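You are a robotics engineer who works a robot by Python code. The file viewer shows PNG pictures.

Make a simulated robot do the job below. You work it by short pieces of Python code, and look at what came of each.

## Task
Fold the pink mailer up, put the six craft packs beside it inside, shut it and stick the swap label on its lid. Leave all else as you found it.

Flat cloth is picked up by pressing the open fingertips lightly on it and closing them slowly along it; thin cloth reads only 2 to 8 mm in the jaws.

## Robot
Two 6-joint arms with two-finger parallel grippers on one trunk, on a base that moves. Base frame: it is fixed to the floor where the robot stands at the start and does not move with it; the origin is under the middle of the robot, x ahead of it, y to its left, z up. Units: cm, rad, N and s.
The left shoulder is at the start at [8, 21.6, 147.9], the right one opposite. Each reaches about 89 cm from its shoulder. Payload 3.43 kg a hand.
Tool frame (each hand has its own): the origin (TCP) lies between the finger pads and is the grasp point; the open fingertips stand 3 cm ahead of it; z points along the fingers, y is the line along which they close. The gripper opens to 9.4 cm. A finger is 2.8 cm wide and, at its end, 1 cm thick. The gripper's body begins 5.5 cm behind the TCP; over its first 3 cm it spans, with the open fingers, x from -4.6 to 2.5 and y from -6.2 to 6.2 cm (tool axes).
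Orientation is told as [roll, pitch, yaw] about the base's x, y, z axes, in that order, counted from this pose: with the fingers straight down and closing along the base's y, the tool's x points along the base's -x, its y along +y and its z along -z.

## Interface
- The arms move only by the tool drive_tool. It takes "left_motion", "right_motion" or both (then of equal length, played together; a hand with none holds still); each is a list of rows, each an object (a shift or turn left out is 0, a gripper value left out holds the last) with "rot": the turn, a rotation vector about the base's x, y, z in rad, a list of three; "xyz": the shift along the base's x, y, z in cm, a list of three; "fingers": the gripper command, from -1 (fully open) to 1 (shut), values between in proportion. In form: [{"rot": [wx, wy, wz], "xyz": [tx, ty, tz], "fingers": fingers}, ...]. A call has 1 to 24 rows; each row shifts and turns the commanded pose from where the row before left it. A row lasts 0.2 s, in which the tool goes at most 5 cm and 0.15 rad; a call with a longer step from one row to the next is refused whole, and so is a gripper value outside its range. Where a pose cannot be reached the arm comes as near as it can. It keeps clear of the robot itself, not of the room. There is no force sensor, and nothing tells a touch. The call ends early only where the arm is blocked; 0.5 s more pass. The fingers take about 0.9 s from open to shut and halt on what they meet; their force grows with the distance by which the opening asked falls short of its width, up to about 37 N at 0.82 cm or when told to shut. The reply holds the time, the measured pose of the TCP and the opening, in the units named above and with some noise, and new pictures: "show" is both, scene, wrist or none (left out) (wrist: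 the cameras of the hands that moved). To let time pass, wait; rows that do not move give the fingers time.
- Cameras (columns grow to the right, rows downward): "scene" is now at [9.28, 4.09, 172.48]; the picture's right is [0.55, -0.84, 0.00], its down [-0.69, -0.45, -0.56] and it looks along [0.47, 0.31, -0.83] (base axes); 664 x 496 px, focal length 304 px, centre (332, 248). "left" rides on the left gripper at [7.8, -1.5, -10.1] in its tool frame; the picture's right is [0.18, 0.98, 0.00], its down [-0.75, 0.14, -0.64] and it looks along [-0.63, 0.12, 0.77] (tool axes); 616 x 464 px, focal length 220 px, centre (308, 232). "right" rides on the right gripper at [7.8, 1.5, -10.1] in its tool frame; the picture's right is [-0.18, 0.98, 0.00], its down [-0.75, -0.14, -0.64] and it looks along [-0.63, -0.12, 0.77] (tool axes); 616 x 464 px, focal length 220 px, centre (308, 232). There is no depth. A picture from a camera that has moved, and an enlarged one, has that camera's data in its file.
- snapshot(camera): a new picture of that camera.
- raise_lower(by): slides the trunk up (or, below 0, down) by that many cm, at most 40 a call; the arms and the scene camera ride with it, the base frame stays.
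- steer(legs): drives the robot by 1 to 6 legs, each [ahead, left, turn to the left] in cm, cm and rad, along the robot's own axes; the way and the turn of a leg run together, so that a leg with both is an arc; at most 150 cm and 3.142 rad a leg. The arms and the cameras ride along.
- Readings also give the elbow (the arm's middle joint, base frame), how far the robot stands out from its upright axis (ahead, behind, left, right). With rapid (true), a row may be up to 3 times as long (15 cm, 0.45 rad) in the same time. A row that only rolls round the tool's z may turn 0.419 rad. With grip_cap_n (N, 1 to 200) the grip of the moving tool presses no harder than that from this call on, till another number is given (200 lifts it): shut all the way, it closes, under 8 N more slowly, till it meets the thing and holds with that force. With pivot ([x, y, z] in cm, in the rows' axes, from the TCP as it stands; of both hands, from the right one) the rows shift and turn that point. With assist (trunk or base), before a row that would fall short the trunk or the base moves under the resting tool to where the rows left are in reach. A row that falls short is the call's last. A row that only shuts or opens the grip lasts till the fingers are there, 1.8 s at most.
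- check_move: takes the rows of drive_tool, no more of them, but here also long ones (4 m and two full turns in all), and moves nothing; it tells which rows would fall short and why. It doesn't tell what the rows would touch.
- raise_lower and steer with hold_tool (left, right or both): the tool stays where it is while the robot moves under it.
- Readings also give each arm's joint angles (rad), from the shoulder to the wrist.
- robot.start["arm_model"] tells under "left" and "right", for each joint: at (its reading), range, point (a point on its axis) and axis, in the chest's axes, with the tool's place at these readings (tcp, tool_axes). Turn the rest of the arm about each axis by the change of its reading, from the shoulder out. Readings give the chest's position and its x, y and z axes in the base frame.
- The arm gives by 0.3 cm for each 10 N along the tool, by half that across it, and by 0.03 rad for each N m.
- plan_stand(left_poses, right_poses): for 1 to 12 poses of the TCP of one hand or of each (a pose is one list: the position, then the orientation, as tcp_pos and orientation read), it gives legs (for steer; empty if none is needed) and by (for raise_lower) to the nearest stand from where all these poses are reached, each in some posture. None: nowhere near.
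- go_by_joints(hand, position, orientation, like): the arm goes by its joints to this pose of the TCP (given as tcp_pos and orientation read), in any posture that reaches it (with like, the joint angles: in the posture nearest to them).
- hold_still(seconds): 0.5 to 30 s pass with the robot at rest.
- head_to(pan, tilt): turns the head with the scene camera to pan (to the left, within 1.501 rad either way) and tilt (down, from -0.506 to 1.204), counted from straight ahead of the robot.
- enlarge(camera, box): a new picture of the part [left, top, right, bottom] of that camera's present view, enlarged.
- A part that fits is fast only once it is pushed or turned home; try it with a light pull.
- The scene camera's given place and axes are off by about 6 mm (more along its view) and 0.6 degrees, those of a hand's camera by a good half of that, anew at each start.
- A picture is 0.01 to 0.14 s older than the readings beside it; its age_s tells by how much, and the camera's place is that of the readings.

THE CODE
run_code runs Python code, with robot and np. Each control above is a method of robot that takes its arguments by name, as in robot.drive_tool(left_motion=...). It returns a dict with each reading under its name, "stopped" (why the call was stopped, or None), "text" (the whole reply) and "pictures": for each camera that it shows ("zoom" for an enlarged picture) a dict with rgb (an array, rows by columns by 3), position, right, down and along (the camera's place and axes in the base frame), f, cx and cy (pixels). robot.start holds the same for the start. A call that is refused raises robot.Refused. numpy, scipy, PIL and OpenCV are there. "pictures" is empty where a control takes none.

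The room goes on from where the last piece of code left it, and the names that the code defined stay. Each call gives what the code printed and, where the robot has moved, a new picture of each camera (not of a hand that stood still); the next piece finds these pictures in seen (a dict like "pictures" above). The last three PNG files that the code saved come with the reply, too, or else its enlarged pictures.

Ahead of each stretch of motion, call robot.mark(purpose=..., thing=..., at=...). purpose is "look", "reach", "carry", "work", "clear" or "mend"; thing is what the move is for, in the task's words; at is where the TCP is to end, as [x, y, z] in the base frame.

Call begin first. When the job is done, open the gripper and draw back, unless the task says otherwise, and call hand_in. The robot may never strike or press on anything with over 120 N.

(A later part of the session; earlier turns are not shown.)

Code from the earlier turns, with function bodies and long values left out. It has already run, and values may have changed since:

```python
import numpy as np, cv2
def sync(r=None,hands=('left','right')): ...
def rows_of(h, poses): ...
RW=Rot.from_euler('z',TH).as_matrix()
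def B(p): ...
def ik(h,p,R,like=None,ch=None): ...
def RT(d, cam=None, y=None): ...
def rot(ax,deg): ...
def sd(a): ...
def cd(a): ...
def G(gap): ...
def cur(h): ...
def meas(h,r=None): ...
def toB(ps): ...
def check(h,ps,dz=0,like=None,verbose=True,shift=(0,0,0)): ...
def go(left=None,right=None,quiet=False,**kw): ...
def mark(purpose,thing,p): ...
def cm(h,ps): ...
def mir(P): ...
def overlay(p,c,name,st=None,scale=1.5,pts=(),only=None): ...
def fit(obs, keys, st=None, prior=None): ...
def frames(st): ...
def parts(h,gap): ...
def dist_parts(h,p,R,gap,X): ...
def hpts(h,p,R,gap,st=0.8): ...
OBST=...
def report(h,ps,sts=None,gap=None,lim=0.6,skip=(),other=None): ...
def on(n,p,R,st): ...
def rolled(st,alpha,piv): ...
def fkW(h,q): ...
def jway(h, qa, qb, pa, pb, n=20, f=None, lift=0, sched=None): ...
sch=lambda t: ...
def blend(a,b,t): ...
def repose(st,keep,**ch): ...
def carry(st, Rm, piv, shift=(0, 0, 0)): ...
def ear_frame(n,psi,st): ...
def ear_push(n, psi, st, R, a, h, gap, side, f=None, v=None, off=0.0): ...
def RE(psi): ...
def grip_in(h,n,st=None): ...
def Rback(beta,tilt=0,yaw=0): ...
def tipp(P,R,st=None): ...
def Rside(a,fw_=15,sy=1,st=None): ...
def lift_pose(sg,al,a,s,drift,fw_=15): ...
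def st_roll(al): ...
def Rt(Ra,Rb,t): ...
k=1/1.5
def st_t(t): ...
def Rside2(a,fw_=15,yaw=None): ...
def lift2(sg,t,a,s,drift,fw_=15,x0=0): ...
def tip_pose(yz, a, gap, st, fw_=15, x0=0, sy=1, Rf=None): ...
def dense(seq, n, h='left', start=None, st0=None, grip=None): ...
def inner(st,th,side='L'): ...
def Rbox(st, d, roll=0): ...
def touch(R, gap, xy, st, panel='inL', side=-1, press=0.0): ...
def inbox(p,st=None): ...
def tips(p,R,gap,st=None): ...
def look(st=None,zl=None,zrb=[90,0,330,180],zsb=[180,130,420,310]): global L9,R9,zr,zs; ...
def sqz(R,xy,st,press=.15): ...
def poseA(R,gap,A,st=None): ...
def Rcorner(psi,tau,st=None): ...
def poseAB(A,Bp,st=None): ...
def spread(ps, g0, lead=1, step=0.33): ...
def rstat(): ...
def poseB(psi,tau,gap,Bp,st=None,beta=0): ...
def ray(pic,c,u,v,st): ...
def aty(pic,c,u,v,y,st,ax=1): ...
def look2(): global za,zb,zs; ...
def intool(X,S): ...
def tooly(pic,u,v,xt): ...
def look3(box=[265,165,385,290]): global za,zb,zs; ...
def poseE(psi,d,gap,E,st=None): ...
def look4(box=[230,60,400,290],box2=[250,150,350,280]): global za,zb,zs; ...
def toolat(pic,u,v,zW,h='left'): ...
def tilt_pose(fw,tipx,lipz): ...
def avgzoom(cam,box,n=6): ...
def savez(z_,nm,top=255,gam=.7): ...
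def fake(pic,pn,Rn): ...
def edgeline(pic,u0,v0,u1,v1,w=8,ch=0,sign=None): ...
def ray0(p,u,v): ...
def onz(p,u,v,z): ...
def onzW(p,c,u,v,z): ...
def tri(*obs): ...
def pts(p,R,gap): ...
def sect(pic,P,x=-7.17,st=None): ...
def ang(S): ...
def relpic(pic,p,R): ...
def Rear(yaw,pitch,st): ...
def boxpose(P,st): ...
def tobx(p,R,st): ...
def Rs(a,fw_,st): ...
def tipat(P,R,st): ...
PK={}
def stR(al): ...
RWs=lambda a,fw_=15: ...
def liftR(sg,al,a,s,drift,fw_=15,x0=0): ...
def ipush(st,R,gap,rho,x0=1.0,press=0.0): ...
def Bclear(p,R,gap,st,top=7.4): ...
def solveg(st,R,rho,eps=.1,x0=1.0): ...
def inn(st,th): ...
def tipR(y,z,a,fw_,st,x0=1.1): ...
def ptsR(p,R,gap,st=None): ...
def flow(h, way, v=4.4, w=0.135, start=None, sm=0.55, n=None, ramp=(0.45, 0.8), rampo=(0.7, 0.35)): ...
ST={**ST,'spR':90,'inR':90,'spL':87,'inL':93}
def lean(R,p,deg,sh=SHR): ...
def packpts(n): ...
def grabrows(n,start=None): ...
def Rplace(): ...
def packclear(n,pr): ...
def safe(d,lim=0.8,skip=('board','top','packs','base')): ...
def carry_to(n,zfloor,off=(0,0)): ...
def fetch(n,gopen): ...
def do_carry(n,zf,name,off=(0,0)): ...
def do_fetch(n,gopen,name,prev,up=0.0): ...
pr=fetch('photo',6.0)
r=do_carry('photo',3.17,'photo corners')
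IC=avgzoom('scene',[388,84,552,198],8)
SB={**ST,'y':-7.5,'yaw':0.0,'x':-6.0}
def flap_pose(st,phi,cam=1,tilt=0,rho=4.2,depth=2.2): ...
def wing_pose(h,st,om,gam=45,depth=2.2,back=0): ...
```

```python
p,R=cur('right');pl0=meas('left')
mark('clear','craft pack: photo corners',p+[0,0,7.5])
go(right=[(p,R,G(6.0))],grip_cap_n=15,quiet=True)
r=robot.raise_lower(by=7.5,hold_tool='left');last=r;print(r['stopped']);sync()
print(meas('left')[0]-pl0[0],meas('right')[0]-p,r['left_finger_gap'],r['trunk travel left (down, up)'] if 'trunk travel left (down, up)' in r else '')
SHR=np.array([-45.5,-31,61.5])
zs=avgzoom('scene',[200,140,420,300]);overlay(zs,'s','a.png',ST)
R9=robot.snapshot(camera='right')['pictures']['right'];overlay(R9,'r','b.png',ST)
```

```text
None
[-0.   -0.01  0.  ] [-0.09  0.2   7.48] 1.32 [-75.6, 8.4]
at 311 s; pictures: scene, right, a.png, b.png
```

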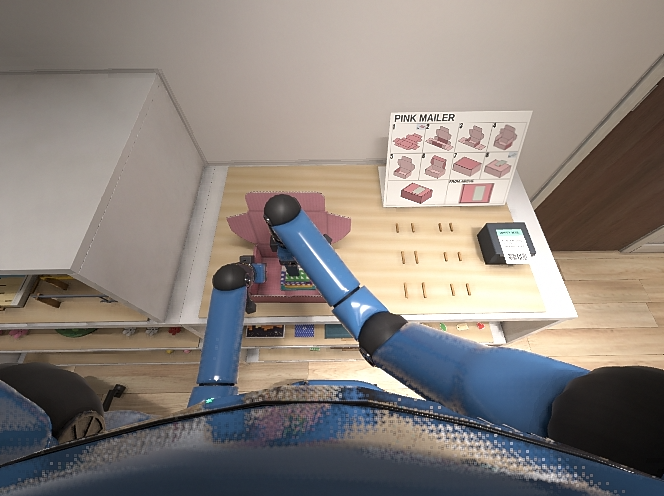

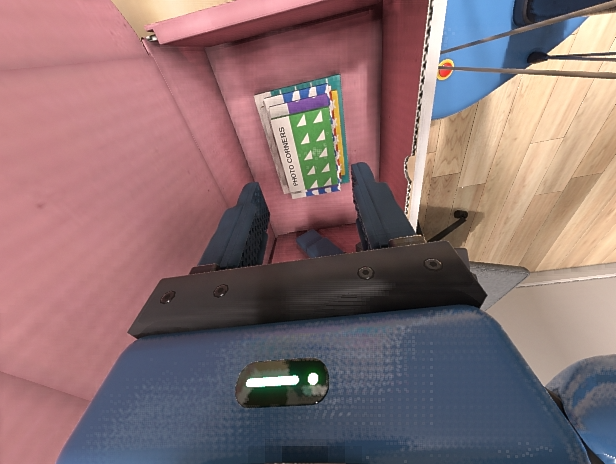

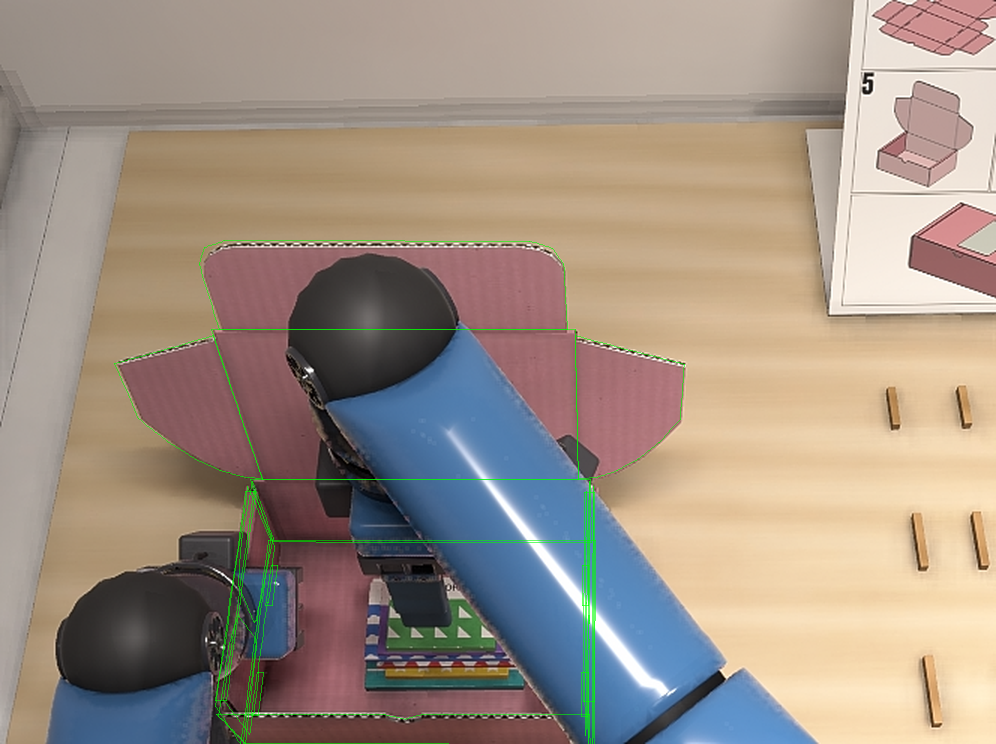

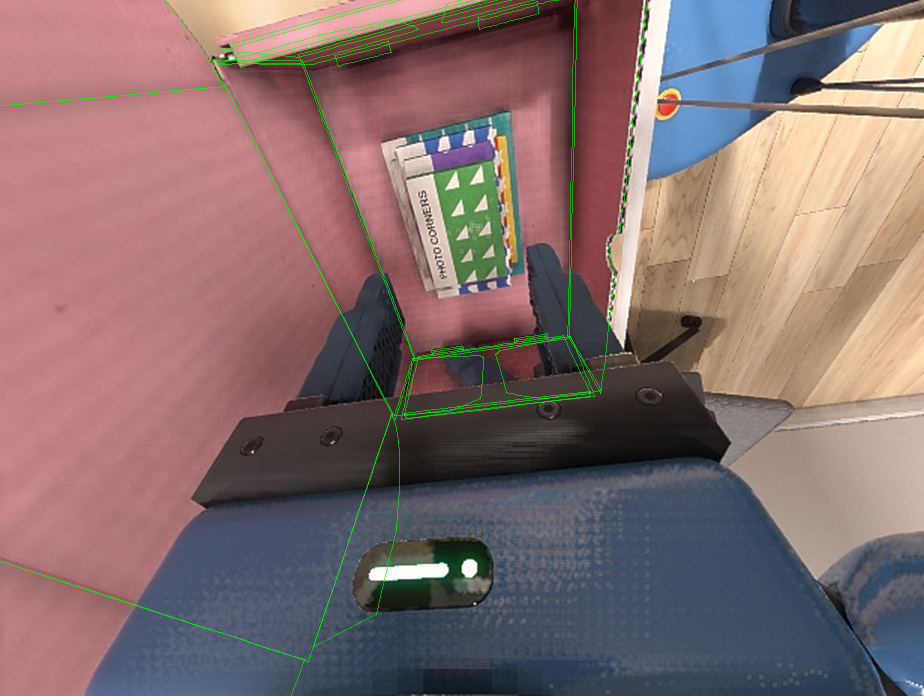

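```python
OBST.pop('packs');OBST['rails']=((-14,-53,-1),(14,-31.8,0.55))
SB={**ST,'y':-7.0,'yaw':0.0,'x':-5.6}
def wing_pose(h,st,om,gam=45,depth=2.2,back=0):
    sy=1 if h=='left' else -1;n='wingL' if h=='left' else 'wingR';s={**st,n:om}
    d=np.array([-sd(gam),-sy*cd(gam),0]);R=RT(d,cam=[-1,0,0]);tip=np.array([26.2,sy*16.6,-0.1])+d*(depth-back)
    return (*on(n,tip-3*d,R,s),None)
for gam in(45,):
  for h,like in(('right',[0,.3,0,1.3,1.0,-1.5,-1.3]),('left',[0,.3,0,1.3,-1.0,-1.5,1.3])):
    sts=[{**SB,'wingL':a,'wingR':a,'flap':45} for a in range(0,97,12)]+[{**SB,'wingL':96,'wingR':96,'flap':45,'back':min(90.5,84.3+l),'lid':max(0,l-6.2)} for l in range(6,50,5)]
    ps_=[wing_pose(h,s,s['wingL'],gam) for s in sts];print(gam,h,'start q',ik(h,B(ps_[0][0]),RW@ps_[0][1],like));check(h,ps_,like=like);report(h,ps_,sts,gap=.25,lim=2.5)
    q=np.array(like)
    for i,(p_,R_,f) in enumerate(ps_):
        q=ik(h,B(p_),RW@R_,q)
        if i%4==0 or i==len(ps_)-1: print('   ',i,q,p_-20.5*R_[:,2])
ps_=[flap_pose(SB,a,-1,25) for a in range(0,91,10)];check('right',[a for a,b in ps_],like=[0,.3,0,1.3,1.2,-1.5,-1.2]);report('right',[a for a,b in ps_],[b for a,b in ps_],gap=.25,lim=2.5)
HL=tobx(*cur('left'),ST)
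(fp,fR,_),_s=flap_pose(SB,0,-1,25);pre=fp-fR[:,2]*4.6
p,R=cur('right')
pr=flow('right',[(np.array([-7.5,-12,21.0]),Rt(R,fR,.45),G(3.6)),(np.array([-3.0,-22.5,28.0]),Rt(R,fR,.9),None),(pre,fR,None,2.5)],v=4.0);n=len(pr)
ts=np.clip((np.arange(1,n+1)-1.5)/(n-1.5),0,1);ts=ts*ts*(3-2*ts)
sts=[blend(ST,SB,t) for t in ts];pl=[(*boxpose(HL,s),None) for s in sts]
report('right',pr,sts,lim=2.5,other=pl);check('right',pr);check('left',pl);print(n,cm('right',pr),cm('left',pl))
```

```text
45 right start q [ 0.12  0.48  0.    1.29  0.81 -1.89 -1.44]
right rows 18 margin (np.float64(0.12), 'row', 0, 'joint', 6) max joint step 0.3 wrist dist 58.8 end q [-0.87 -0.32  0.    1.63 -1.66 -0.92  1.9 ]
right near: f+/wingR 0.1@8, f-/wingR 0.1@17, F+/wingR 0.3@3, F-/wingR 0.3@3
    0 [ 0.12  0.48  0.    1.29  0.81 -1.89 -1.44] [  5.39 -38.66  33.52]
    4 [-0.02  0.05  0.    1.97  0.5  -1.49 -0.61] [-10.4  -31.59  35.24]
    8 [-0.52  0.02  0.    2.02 -0.37 -1.46  0.53] [-15.75 -15.05  35.82]
    12 [-0.7  -0.26  0.    2.01 -0.78 -1.02  0.96] [-25.75 -15.05  27.16]
    16 [-0.85 -0.33  0.    1.73 -1.49 -0.88  1.71] [-30.89 -15.05  16.56]
    17 [-0.87 -0.32  0.    1.63 -1.66 -0.92  1.9 ] [-31.58 -15.05  13.68]
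45 left start q [ 0.28  0.49  0.    1.29  0.81 -1.97 -1.53]
left rows 18 margin (np.float64(0.04), 'row', 0, 'joint', 6) max joint step 0.31 wrist dist 58.9 end q [-0.64 -0.44  0.    1.71 -1.77 -0.75  1.99]
left near: f+/wingL 0.1@5, f-/wingL 0.1@4, F-/wingL 0.3@3, F+/wingL 0.3@3
    0 [ 0.28  0.49  0.    1.29  0.81 -1.97 -1.53] [ 5.39 24.66 33.52]
    4 [ 0.19  0.03  0.    1.98  0.57 -1.57 -0.74] [-10.4   17.59  35.24]
    8 [-0.32 -0.07  0.    2.11 -0.29 -1.43  0.4 ] [-15.75   1.05  35.82]
    12 [-0.48 -0.38  0.    2.1  -0.67 -0.88  0.82] [-25.75   1.05  27.16]
    16 [-0.62 -0.45  0.    1.82 -1.55 -0.7   1.75] [-30.89   1.05  16.56]
    17 [-0.64 -0.44  0.    1.71 -1.77 -0.75  1.99] [-31.58   1.05  13.68]
right rows 10 margin (np.float64(0.03), 'row', 9, 'joint', 7) max joint step 0.26 wrist dist 57.8 end q [ 0.1   0.02  0.    1.61  1.5  -1.26 -2.97]
right near: f+/flap 0.1@8, f-/flap 0.1@4, F-/flap 0.2@7, F+/flap 0.2@8
right near: nothing
right rows 13 margin (np.float64(0.01), 'row', 7, 'joint', 6) max joint step 0.16 wrist dist 57.6 end q [ 0.14  0.52  0.    1.36  1.2  -1.89 -1.25]
left rows 13 margin (np.float64(0.79), 'row', 2, 'joint', 4) max joint step 0.04 wrist dist 49.8 end q [-0.23 -0.13  0.    1.73 -0.15 -1.06  0.29]
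13 every row is in reach left hand would fall short: row 11, 12 (row 11: the arm would meet the other arm; short by 0.7 cm and 0.0 rad; the last pose is in reach with the trunk moved by -10.0 cm; with assist the robot looks for a place from which the rows are in reach)
at 311 s; pictures: scene
```

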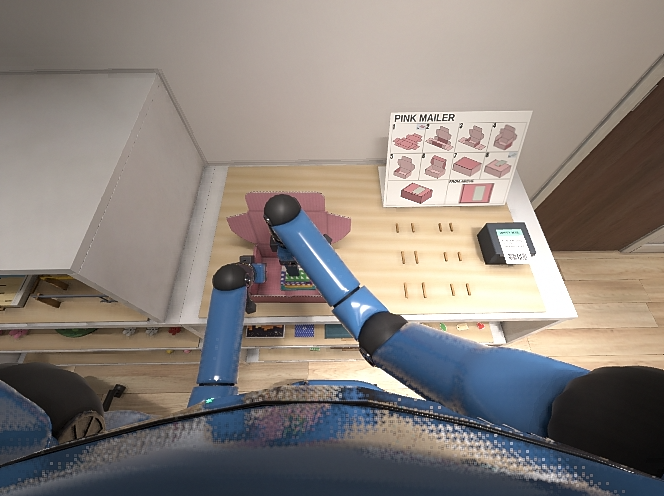

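```python
def cm2(pl,pr):
    n=max(len(pl),len(pr));pl=pl+[(*pl[-1][:2],None)]*(n-len(pl));pr=pr+[(*pr[-1][:2],None)]*(n-len(pr))
    if n>24: ix=np.linspace(0,n-1,24).round().astype(int);pl=[pl[i] for i in ix];pr=[pr[i] for i in ix]
    return robot.check_move(left_motion=rows_of('left',toB(pl)),right_motion=rows_of('right',toB(pr)))['text']
TILT=27
(fp,fR,_),_s=flap_pose(SB,0,-1,TILT);pre=fp-fR[:,2]*4.6
p,R=cur('right')
pr=flow('right',[(np.array([-7.0,-12,20.0]),lean(Rt(R,fR,.45),[-7,-12],5),G(3.6)),(np.array([-2.5,-22.5,27.5]),Rt(R,fR,.92),None),(pre,fR,None,2.5)],v=4.0);n=len(pr)
ts=np.clip((np.arange(1,n+1)-1.5)/(n-1.5),0,1);ts=ts*ts*(3-2*ts)
sts=[blend(ST,SB,t) for t in ts];pl=[(*boxpose(HL,s),None) for s in sts]
safe(report('right',pr,sts,lim=2.5,other=pl));check('right',pr);check('left',pl);t=cm2(pl,pr);print(n,t);assert 'short' not in t
mark('reach','pink mailer: tuck flap',pr[-1][0])
r=go(left=pl,right=pr,show='both',grip_cap_n=200);ST=dict(SB)
zs=avgzoom('scene',[230,165,430,315]);overlay(zs,'s','a.png',ST)
R9=r['pictures']['right'];overlay(R9,'r','b.png',ST)
```

```text
right near: nothing
right rows 13 margin (np.float64(0.02), 'row', 8, 'joint', 6) max joint step 0.16 wrist dist 57.3 end q [ 0.13  0.53  0.    1.38  1.17 -1.9  -1.24]
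left rows 13 margin (np.float64(0.79), 'row', 2, 'joint', 4) max joint step 0.04 wrist dist 49.8 end q [-0.23 -0.13  0.    1.73 -0.15 -1.06  0.29]
13 every row is in reach
left at [-4.32  3.8   4.59] err [-0.03  0.01  0.07] rot err [0.003, -0.0, 0.001] gap 1.32
right at [  5.01 -21.49  29.28] err [ 0.1  -0.11  0.19] rot err [0.0, -0.002, 0.001] gap 3.59
at 314 s; pictures: scene, right, left, a.png, b.png
```

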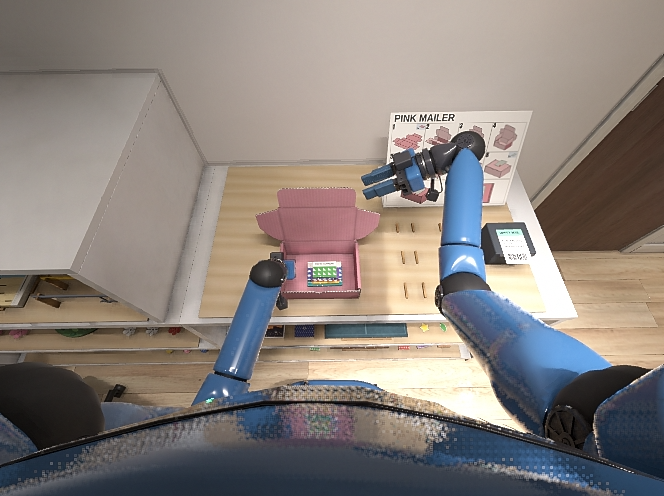

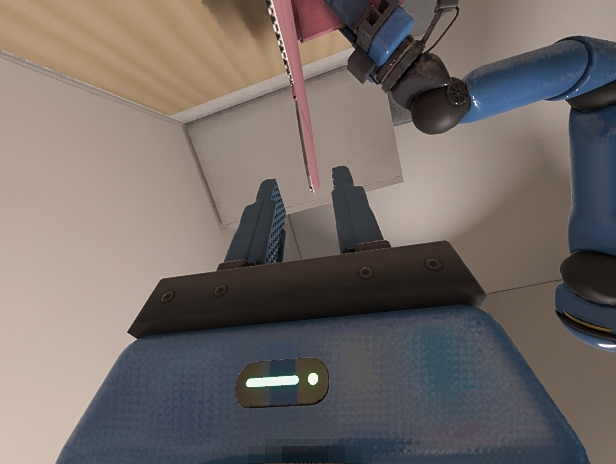

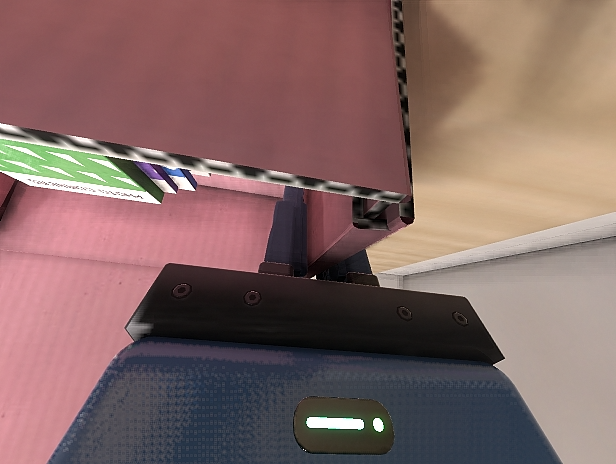

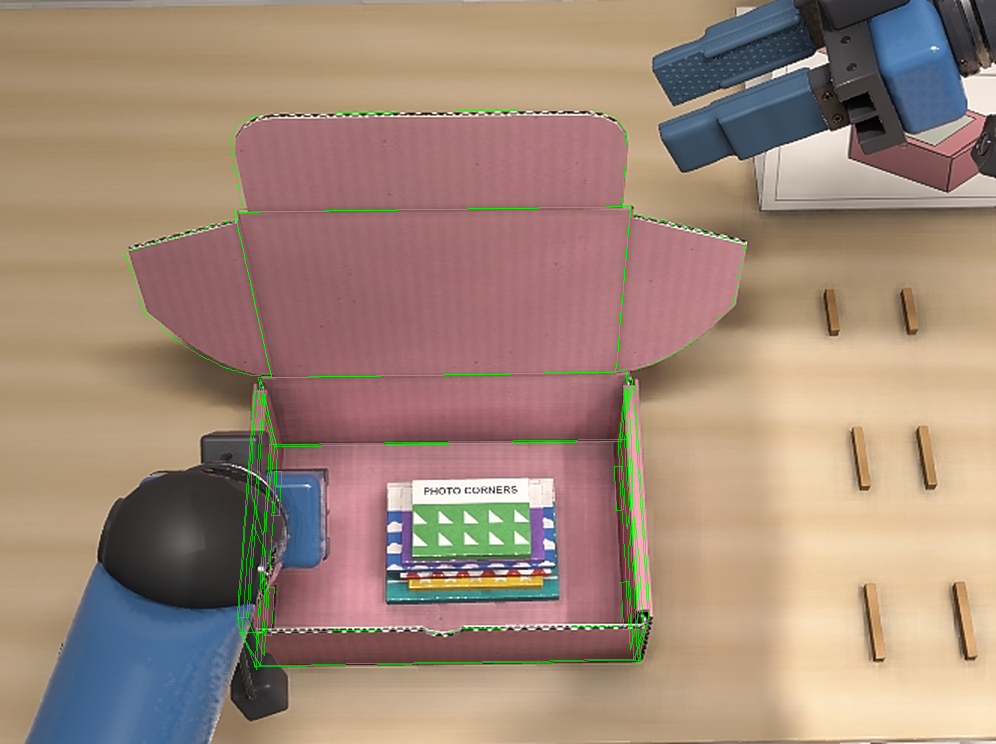

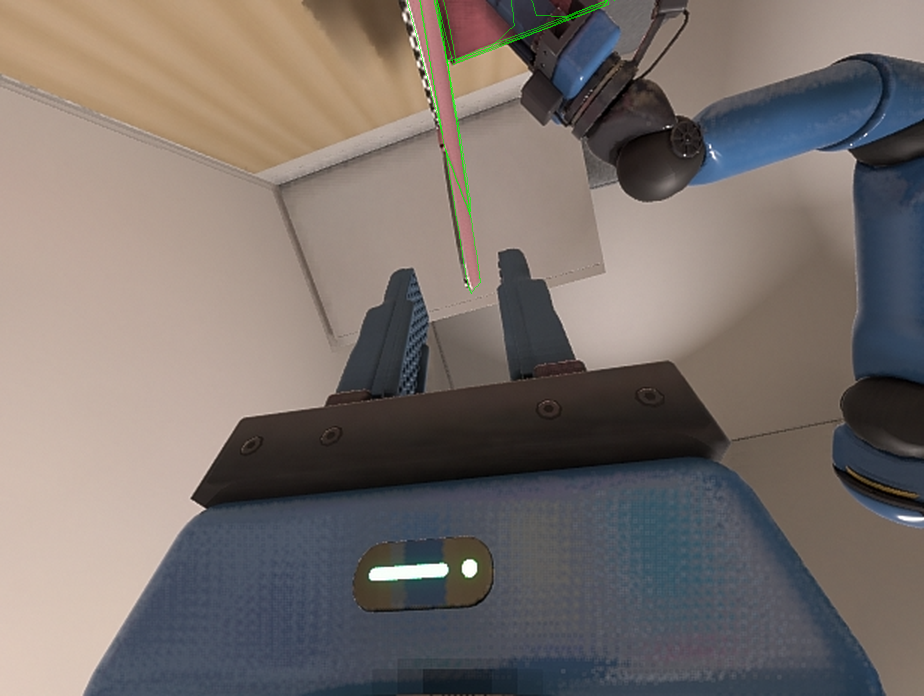

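```python
ER=np.array([0.05,-0.05,0.15])
def fpose(a): (p,R,_),s=flap_pose(ST,a,-1,TILT);return (p-ER,R,None)
g=fpose(0)
pr=flow('right',[(g[0],g[1],None,1.8)]);pr[-1]=(g[0],g[1],G(1.5));pr+=[(g[0],g[1],1.0)]
mark('reach','pink mailer: tuck flap',g[0])
r=go(right=pr,grip_cap_n=25,show='wrist');savez(r['pictures']['right'],'c.png',gam=1)
assert r['right_finger_gap']<0.9
angs=[3,9,16,23.5,31,38.5,46,53.5,61,68.5,76,82,87,89]
pr=[fpose(a) for a in angs];check('right',pr);print(cm('right',pr))
mark('work','pink mailer: tuck flap',pr[-1][0])
r=go(right=pr,show='both');print('left err',meas('left')[0]-cur('left')[0])
zs=avgzoom('scene',[230,165,430,315]);overlay(zs,'s','a.png',{**ST,'flap':89})
R9=r['pictures']['right'];overlay(R9,'r','b.png',{**ST,'flap':89})
```

```text
right at [  4.8  -17.34  27.06] err [ 0.16 -0.12  0.2 ] rot err [0.001, -0.001, -0.003] gap 0.22
right rows 14 margin (np.float64(0.06), 'row', 13, 'joint', 7) max joint step 0.18 wrist dist 56.9 end q [ 0.09  0.    0.    1.64  1.49 -1.22 -2.94]
every row is in reach
right at [ -1.49 -17.28  22.13] err [-0.01 -0.06  0.1 ] rot err [0.003, -0.002, -0.004] gap 0.22
left err [-0.05  0.    0.07]
at 320 s; pictures: scene, right, c.png, a.png, b.png
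```

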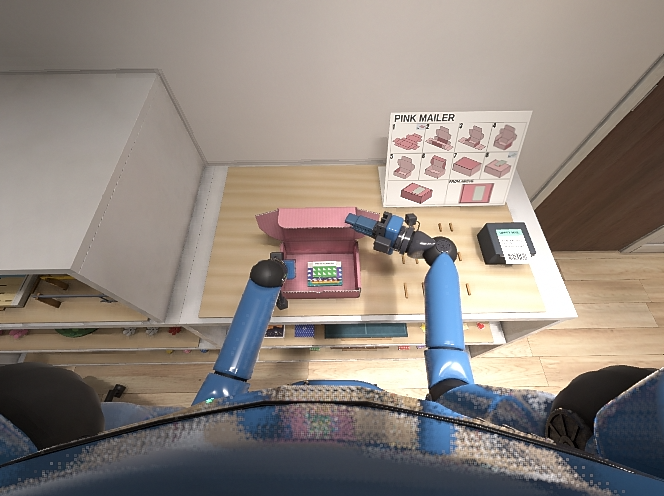

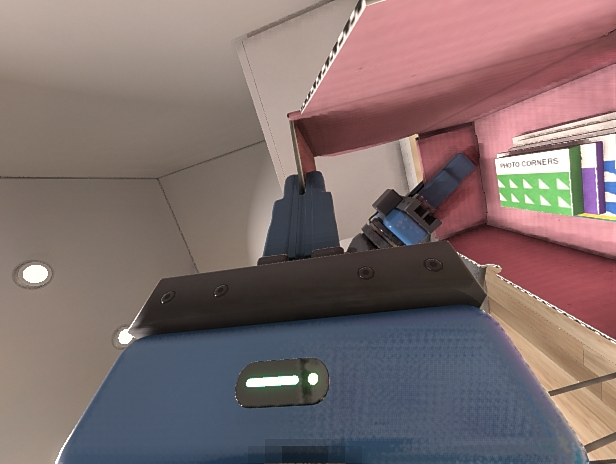

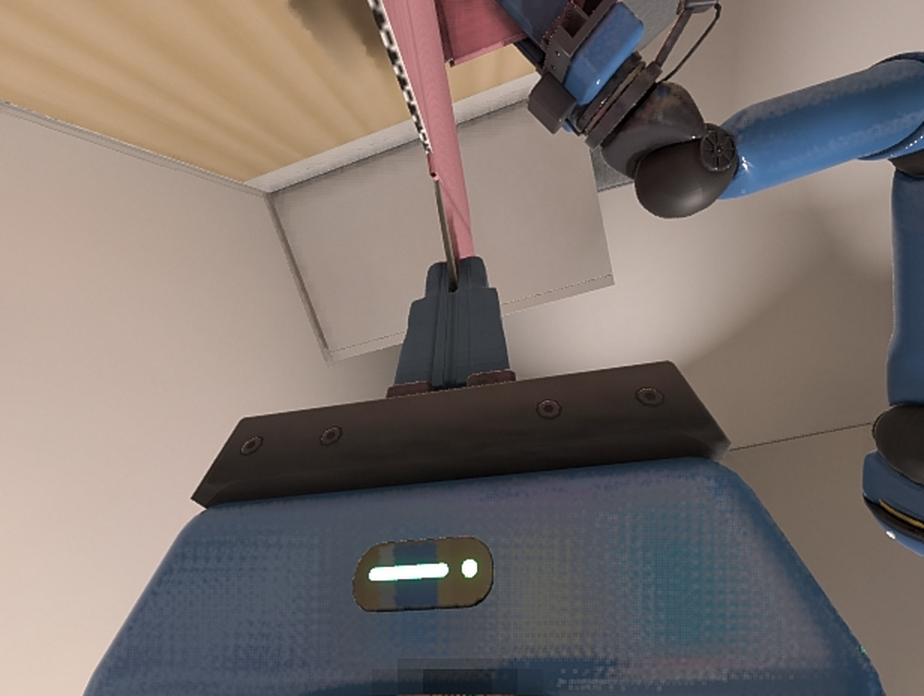

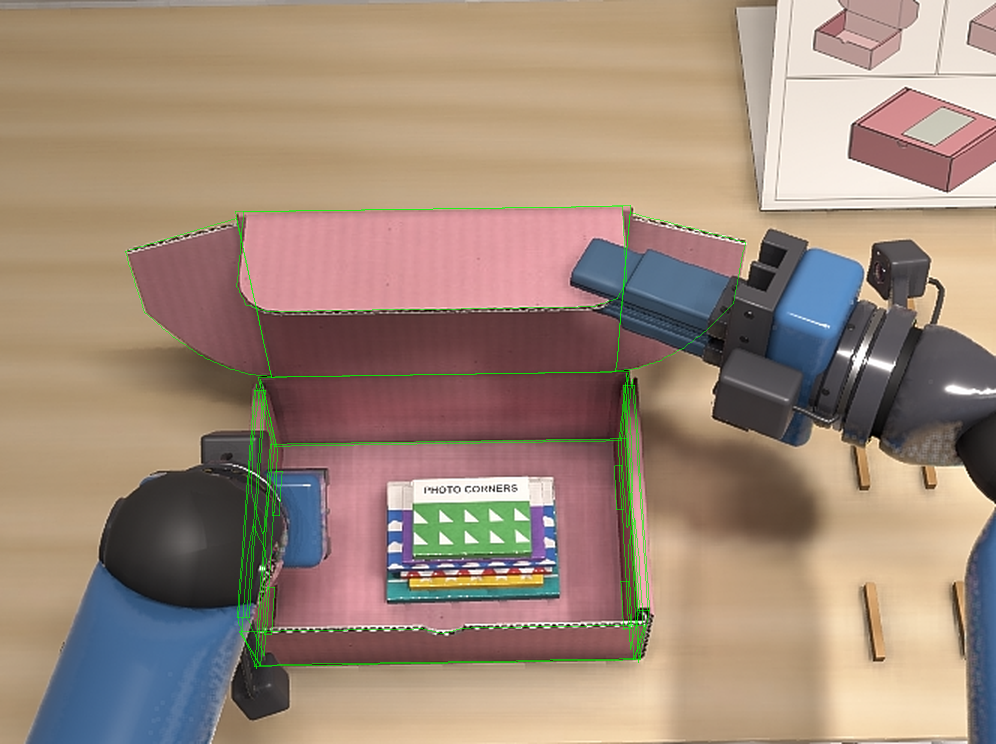

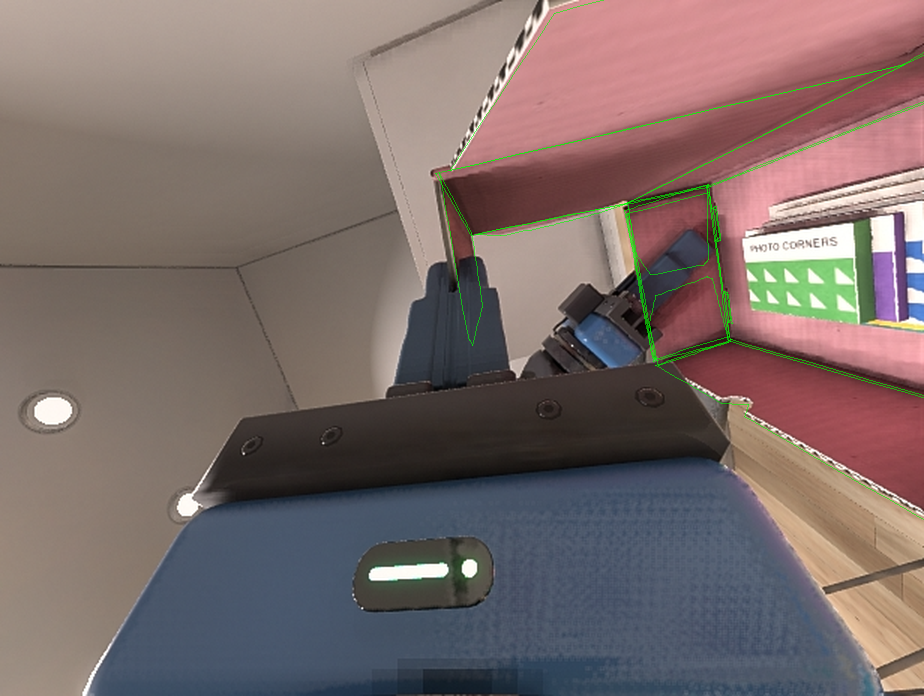

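```python
GAM=42
SW={**ST,'flap':40}
rb=[fpose(a) for a in(85,78,70.5,63,55.5,48,41)];rb[0]=(*rb[0][:2],G(1.8));rb[1]=(*rb[1][:2],G(3.5))
wr=wing_pose('right',SW,0,GAM,back=4.2);wl=wing_pose('left',SW,0,GAM,back=4.2)
p,R,_=rb[-1];R1=Rt(R,wr[1],.3)
pr2=flow('right',[(p-R[:,2]*4.6+[0.3,0,0],R1,None,2.0),(wr[0]+[-0.6,0.5,2.2],Rt(R,wr[1],.9),None,3),(wr[0]-ER,wr[1],None,1.8)],start=(p,R),ramp=(.8,),n=14)
p,R=cur('left');R1=Rt(R,wl[1],.2);R2=Rt(R,wl[1],.75)
pl2=[(p,R,G(3.5)),(p,R,None)]+flow('left',[(p-R[:,2]*3.5,R,None,2.5),(p-R[:,2]*7.5+[0.8,1.0,0.5],R1,None,3),(wl[0]+[-4.5,1.5,0.5],R2,None),(wl[0],wl[1],None,2.5)])
pl=[(p,R,None)]*4+pl2;pr=rb+pr2
print(len(pl),len(pr))
n=max(len(pl),len(pr));pl+=[(*pl[-1][:2],None)]*(n-len(pl));pr+=[(*pr[-1][:2],None)]*(n-len(pr))
report('right',pr[7:],SW,gap=3.5,lim=2.0,other=pl[7:]);report('left',pl[6:],SW,gap=3.5,lim=2.0);check('right',pr);check('left',pl);print(cm2(pl,pr))
```

```text
21 21
right near: f-/flap 1.4@1, F-/flap 1.8@0, f+/flap 1.9@1
left near: f-/inL 0.9@3, f-/spL 0.9@3, F-/inL 1.2@2, F-/spL 1.2@2, f+/outL 1.2@0, F+/bearL 1.2@0, f+/bearL 1.2@0, F+/outL 1.3@0, F+/spL 1.3@0, f+/spL 1.3@2, F+/fearL 1.5@0, rail/inL 1.5@0, rail/spL 1.5@0, rail/outL 1.5@0, f+/fearL 1.6@1, f-/outL 1.6@3, f-/fearL 1.7@2, rail/fearL 1.7@0, F-/outL 1.8@2, f+/inL 1.9@0, F+/inL 1.9@0, F-/fearL 1.9@1
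right rows 21 margin (np.float64(0.04), 'row', 17, 'joint', 6) max joint step 0.19 wrist dist 58.8 end q [ 0.19  0.52  0.    1.3   0.88 -1.96 -1.44]
left rows 21 margin (np.float64(-0.03), 'row', 20, 'joint', 6) max joint step 0.22 wrist dist 59.3 end q [ 0.35  0.54  0.    1.27  0.87 -2.04 -1.53]
left hand would fall short: row 20 (row 20: joint 5 at its end (1 is at the shoulder); short by 0.4 cm and 0.052 rad; the last pose is in reach with the trunk moved by 5.0 cm; with assist the robot looks for a place from which the rows are in reach)
at 320 s; pictures: scene
```

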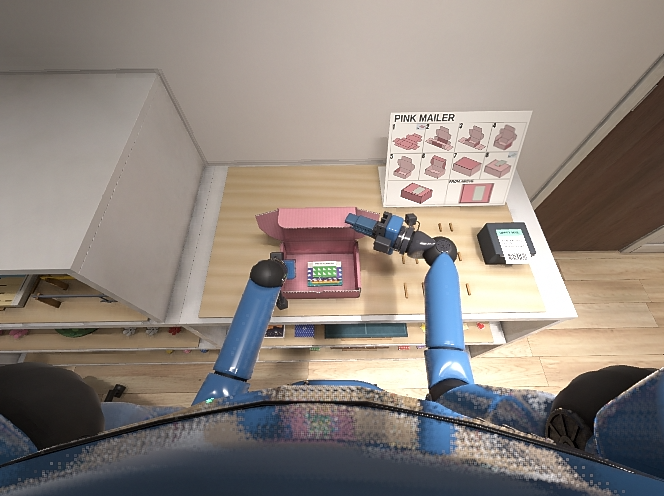

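```python
def wpre(h):
    p,R,_=wing_pose(h,SW,0,GAM);sy=1 if h=='left' else -1
    return (p+[-0.3,sy*3.6,1.2],rot([0,0,1],sy*6)@R,None)
wr,wl=wpre('right'),wpre('left')
p,R,_=rb[-1];R1=Rt(R,wr[1],.3)
pr2=flow('right',[(p-R[:,2]*4.8+[0.3,0,0],R1,None,2.0),(wr[0]+[-0.6,-0.3,3.0],Rt(R,wr[1],.9),None,3),(wr[0]-ER,wr[1],None,1.8)],start=(p,R),ramp=(.8,),n=14)
p,R=cur('left');R1=Rt(R,wl[1],.2);R2=Rt(R,wl[1],.75)
pl2=[(p,R,G(3.5)),(p,R,None)]+flow('left',[(p-R[:,2]*3.5,R,None,2.5),(p-R[:,2]*7.5+[0.8,1.0,0.5],R1,None,3),(wl[0]+[-4.5,1.0,-0.5],R2,None),(wl[0],wl[1],None,2.5)])
pl=[(p,R,None)]*4+pl2;pr=rb+pr2
n=max(len(pl),len(pr));pl+=[(*pl[-1][:2],None)]*(n-len(pl));pr+=[(*pr[-1][:2],None)]*(n-len(pr))
safe(report('right',pr[7:],SW,gap=3.5,lim=1.5,other=pl[7:]));safe(report('left',pl[6:],SW,gap=3.5,lim=1.2));check('right',pr);check('left',pl);t=cm2(pl,pr);print(t);assert 'short' not in t
mark('reach','pink mailer: lid wings',pr[-1][0])
r=go(left=pl,right=pr,show='both',grip_cap_n=200);ST=dict(SW)
zs=avgzoom('scene',[230,165,430,315]);overlay(zs,'s','a.png',ST)
R9=r['pictures']['right'];overlay(R9,'r','b.png',ST);L9=r['pictures']['left'];overlay(L9,'l','c.png',ST)
```

```text
right near: f-/flap 1.5@1
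left near: f-/inL 0.9@3, f-/spL 0.9@3
right rows 21 margin (np.float64(0.09), 'row', 16, 'joint', 6) max joint step 0.19 wrist dist 57.7 end q [ 0.21  0.45  0.    1.36  0.87 -1.89 -1.39]
left rows 21 margin (np.float64(0.04), 'row', 20, 'joint', 6) max joint step 0.24 wrist dist 58.3 end q [ 0.37  0.47  0.    1.32  0.87 -1.97 -1.48]
every row is in reach
left at [ 3.38 13.93 20.36] err [-0.14  0.14  0.08] rot err [0.001, -0.004, 0.006] gap 3.5
right at [  3.65 -27.71  20.11] err [ 0.18  0.04 -0.02] rot err [-0.0, -0.005, 0.006] gap 3.51
at 324 s; pictures: scene, right, left, a.png, b.png, c.png
```

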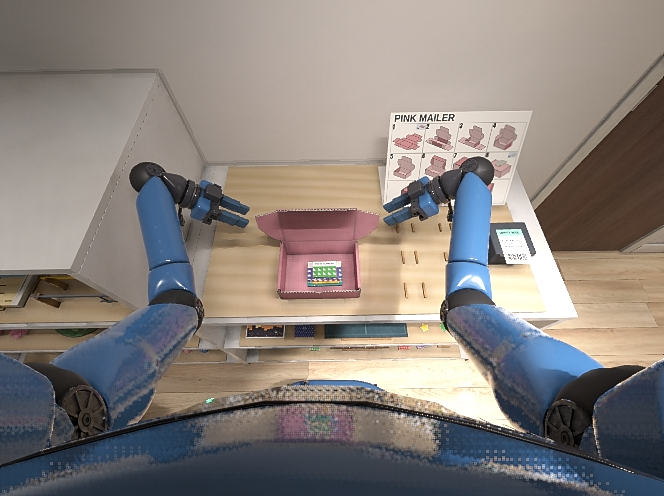

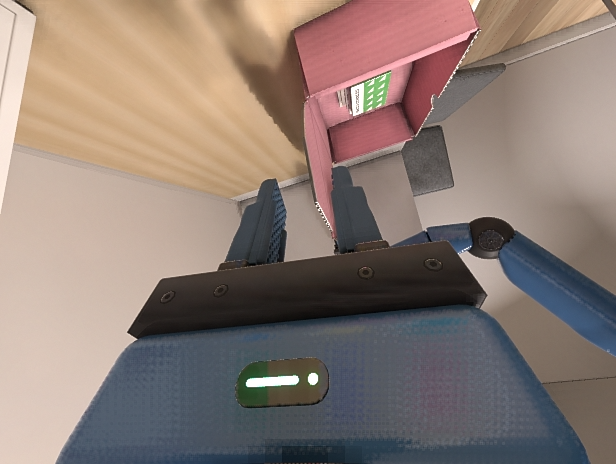

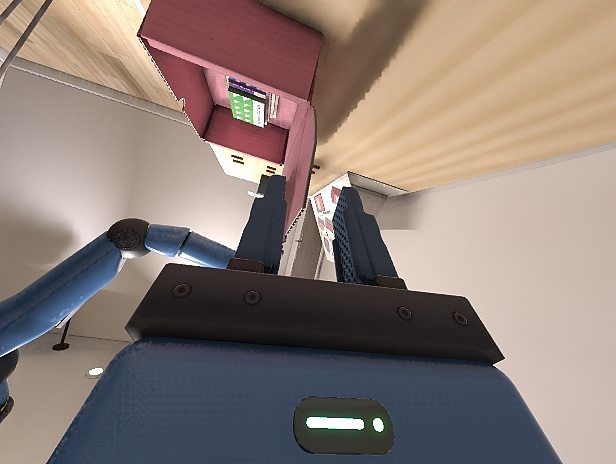

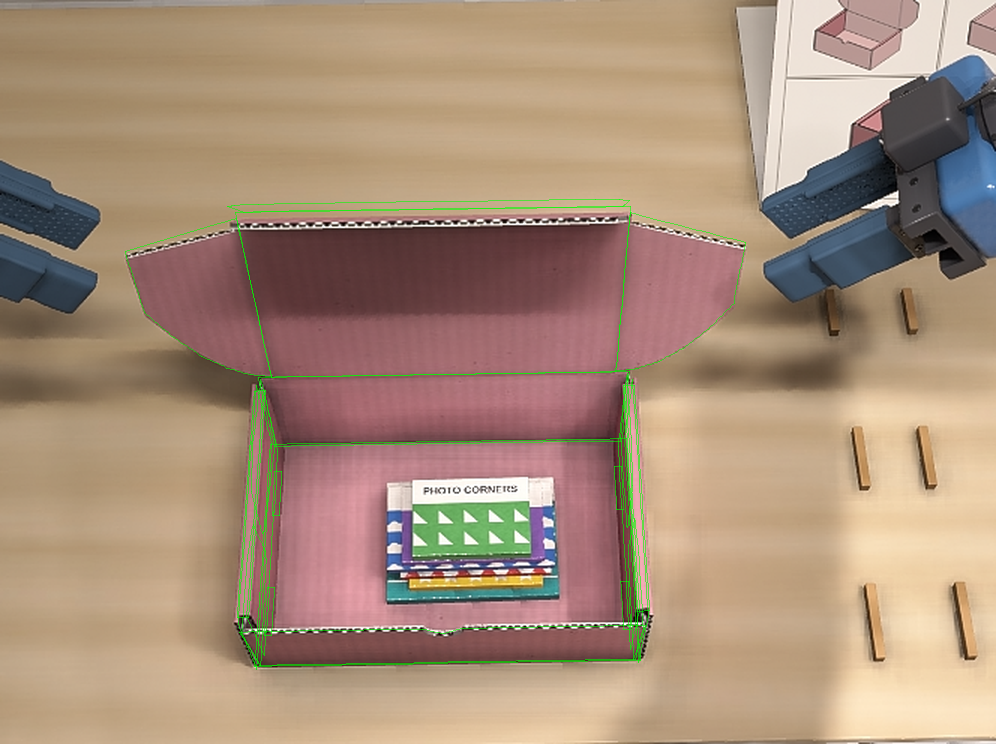

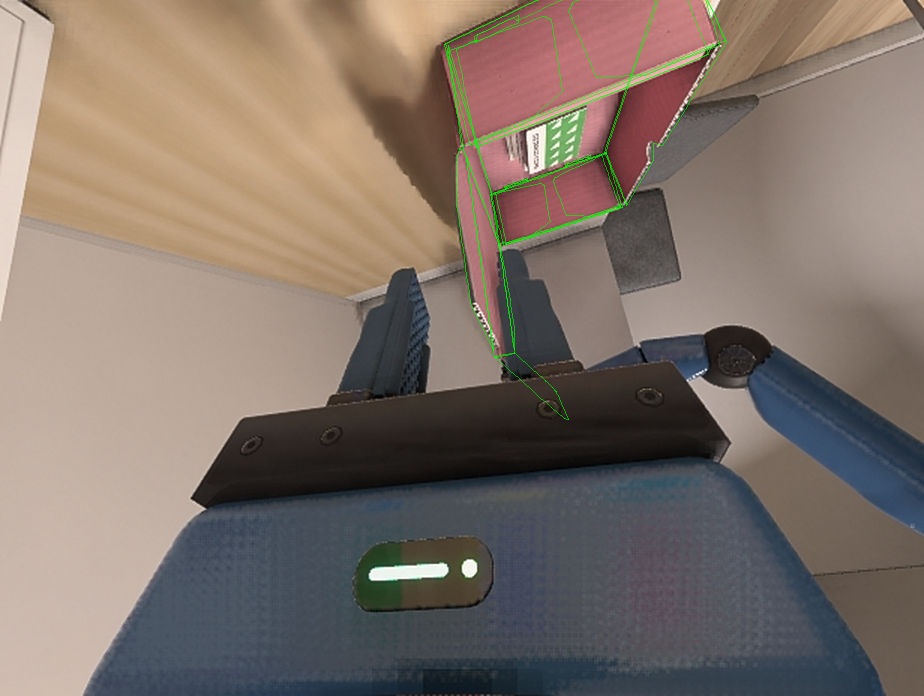

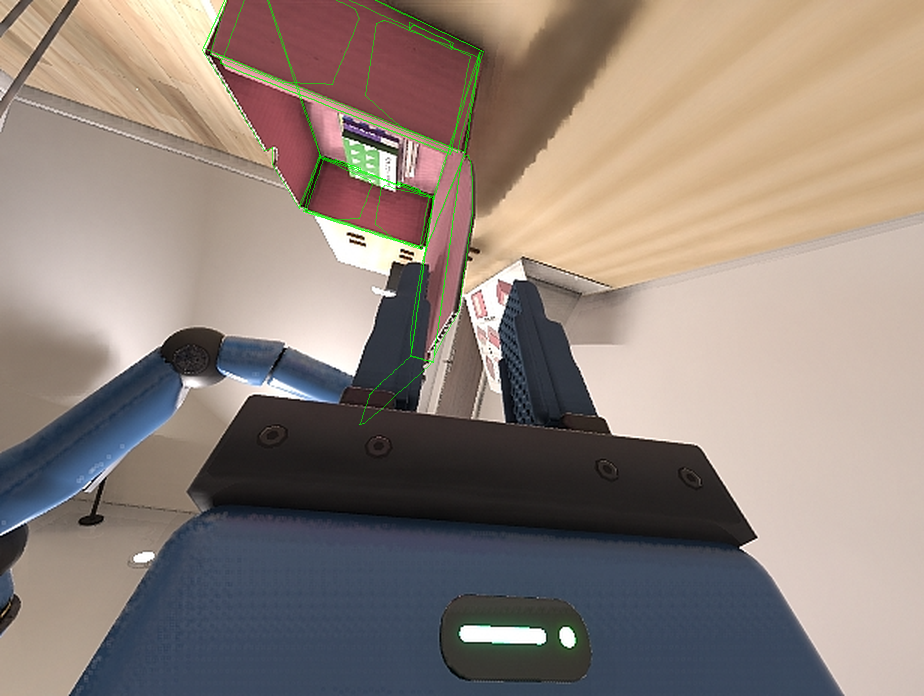

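```python
obs=[(zs,'s','wingR',(26.2,-16.6),745*k,247*k),(zs,'s','wingL',(26.2,16.6),126*k,258*k),(zs,'s','wingR',(21.1,-16.6),734*k,305*k),(zs,'s','wingL',(21.1,16.6),145*k,316*k),(zs,'s','front',(-14.68,1.12),424*k,628*k),(zs,'s','front',(-14.68,-1.12),462*k,628*k),(zs,'s','back',(14.83,-10.28),617*k,373*k),(zs,'s','back',(14.83,10.28),271*k,377*k),(zs,'s','flap',(36,8),262*k,228*k),(zs,'s','flap',(36,-8),598*k,223*k),
(R9,'r','wingR',(26.2,-16.6),477*k,305*k),(L9,'l','wingL',(26.2,16.6),457*k,314*k),(R9,'r','outR',(7.53,-11.35,-.25),443*k,46*k),(L9,'l','outL',(7.53,11.35,-.25),483*k,51*k),(L9,'l','outL',(-7.53,18.73,-.25),205*k,50*k),(R9,'r','outR',(-7.53,-18.73,-.25),722*k,40*k)]
S=fit(obs,['x','y','yaw','back','lid','front','flap','wingL','wingR'],{**ST,'flap':45},{'lid':.02,'wingL':.02,'wingR':.02,'back':.03})
ST=dict(S)
def both(st,om): 
    a,b=wing_pose('left',st,om,GAM),wing_pose('right',st,om,GAM)
    return (a[0]-np.array([-0.08,0.06,0.08]),a[1],None),(b[0]-np.array([0.08,0.0,0.05]),b[1],None)
gl,gr=both(ST,2)
pl=flow('left',[(gl[0],gl[1],None,1.6)],n=4);pr=flow('right',[(gr[0],gr[1],None,1.6)],n=4)
oms=[4,9,16,23.5,31,38.5,46,53.5,61,68.5,76,83,89,94,96]
F1=[both(ST,o) for o in oms];sts=[{**ST,'wingL':o,'wingR':o} for o in oms]
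report('left',[a for a,b in F1],sts,gap=.25,lim=2.0,other=[b for a,b in F1]);report('right',[b for a,b in F1],sts,gap=.25,lim=2.0)
check('left',pl+[a for a,b in F1]);check('right',pr+[b for a,b in F1]);print(len(pl),len(pr),cm2(pl+[a for a,b in F1],pr+[b for a,b in F1]))
```

```text
{'x': -5.62, 'y': -7.02, 'yaw': 0.22, 'back': 84.35, 'lid': -0.2, 'front': 84.96, 'flap': 48.35, 'wingL': 0.66, 'wingR': 2.14} res cm [0.02, -0.04, -0.08, -0.16, 0.01, 0.09, -0.07, -0.05, -0.05, 0.02, 0.12, -0.02, -0.07, -0.08, 0.02, 0.07, -0.13, 0.03, -0.1, -0.02, -0.06, -0.11, -0.11, -0.22, -0.01, -0.43, 0.02, -0.32, 0.21, 0.06, 0.0, 0.05]
left near: f-/wingL 0.0@0, f+/wingL 0.1@14, F+/wingL 0.2@11, F-/wingL 0.2@3
right near: f-/wingR 0.1@0, f+/wingR 0.1@14, F-/wingR 0.3@0, F+/wingR 0.3@0
left rows 20 margin (np.float64(0.04), 'row', 0, 'joint', 6) max joint step 0.2 wrist dist 58.6 end q [-0.34 -0.1   0.    2.11 -0.33 -1.35  0.43]
right rows 20 margin (np.float64(0.12), 'row', 0, 'joint', 6) max joint step 0.2 wrist dist 58.4 end q [-0.54 -0.01  0.    2.02 -0.41 -1.39  0.55]
5 5 every row is in reach
at 324 s; pictures: scene
```

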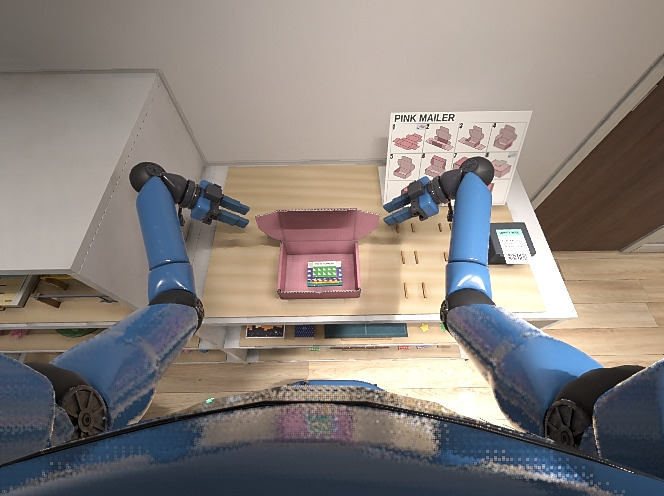

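```python
pl[-2]=(*pl[-2][:2],G(2.2));pr[-2]=(*pr[-2][:2],G(2.2))
mark('reach','pink mailer: lid wings',gr[0])
r=go(left=pl+[(gl[0],gl[1],1.0)],right=pr+[(gr[0],gr[1],1.0)],grip_cap_n=25)
assert 0.1<r['left_finger_gap']<0.8 and 0.1<r['right_finger_gap']<0.8
mark('work','pink mailer: lid wings',F1[-1][1][0])
r=go(left=[a for a,b in F1],right=[b for a,b in F1],show='both');ST=sts[-1]
zs=avgzoom('scene',[250,185,390,305]);overlay(zs,'s','a.png',ST)
R9=r['pictures']['right'];overlay(R9,'r','b.png',ST);L9=r['pictures']['left'];overlay(L9,'l','c.png',ST)
```

```text
left at [ 3.35 10.34 19.21] err [-0.15  0.19  0.18] rot err [0.005, 0.001, 0.001] gap 0.18
right at [  3.53 -24.17  19.23] err [0.06 0.01 0.17] rot err [0.0, -0.008, 0.005] gap 0.19
left at [-3.08  2.51 19.9 ] err [-0.01  0.02  0.19] rot err [-0.001, -0.005, 0.001] gap 0.23
right at [ -3.23 -16.57  19.81] err [-0.07 -0.01  0.07] rot err [-0.003, -0.007, 0.002] gap 0.19
at 331 s; pictures: scene, right, left, a.png, b.png, c.png
```

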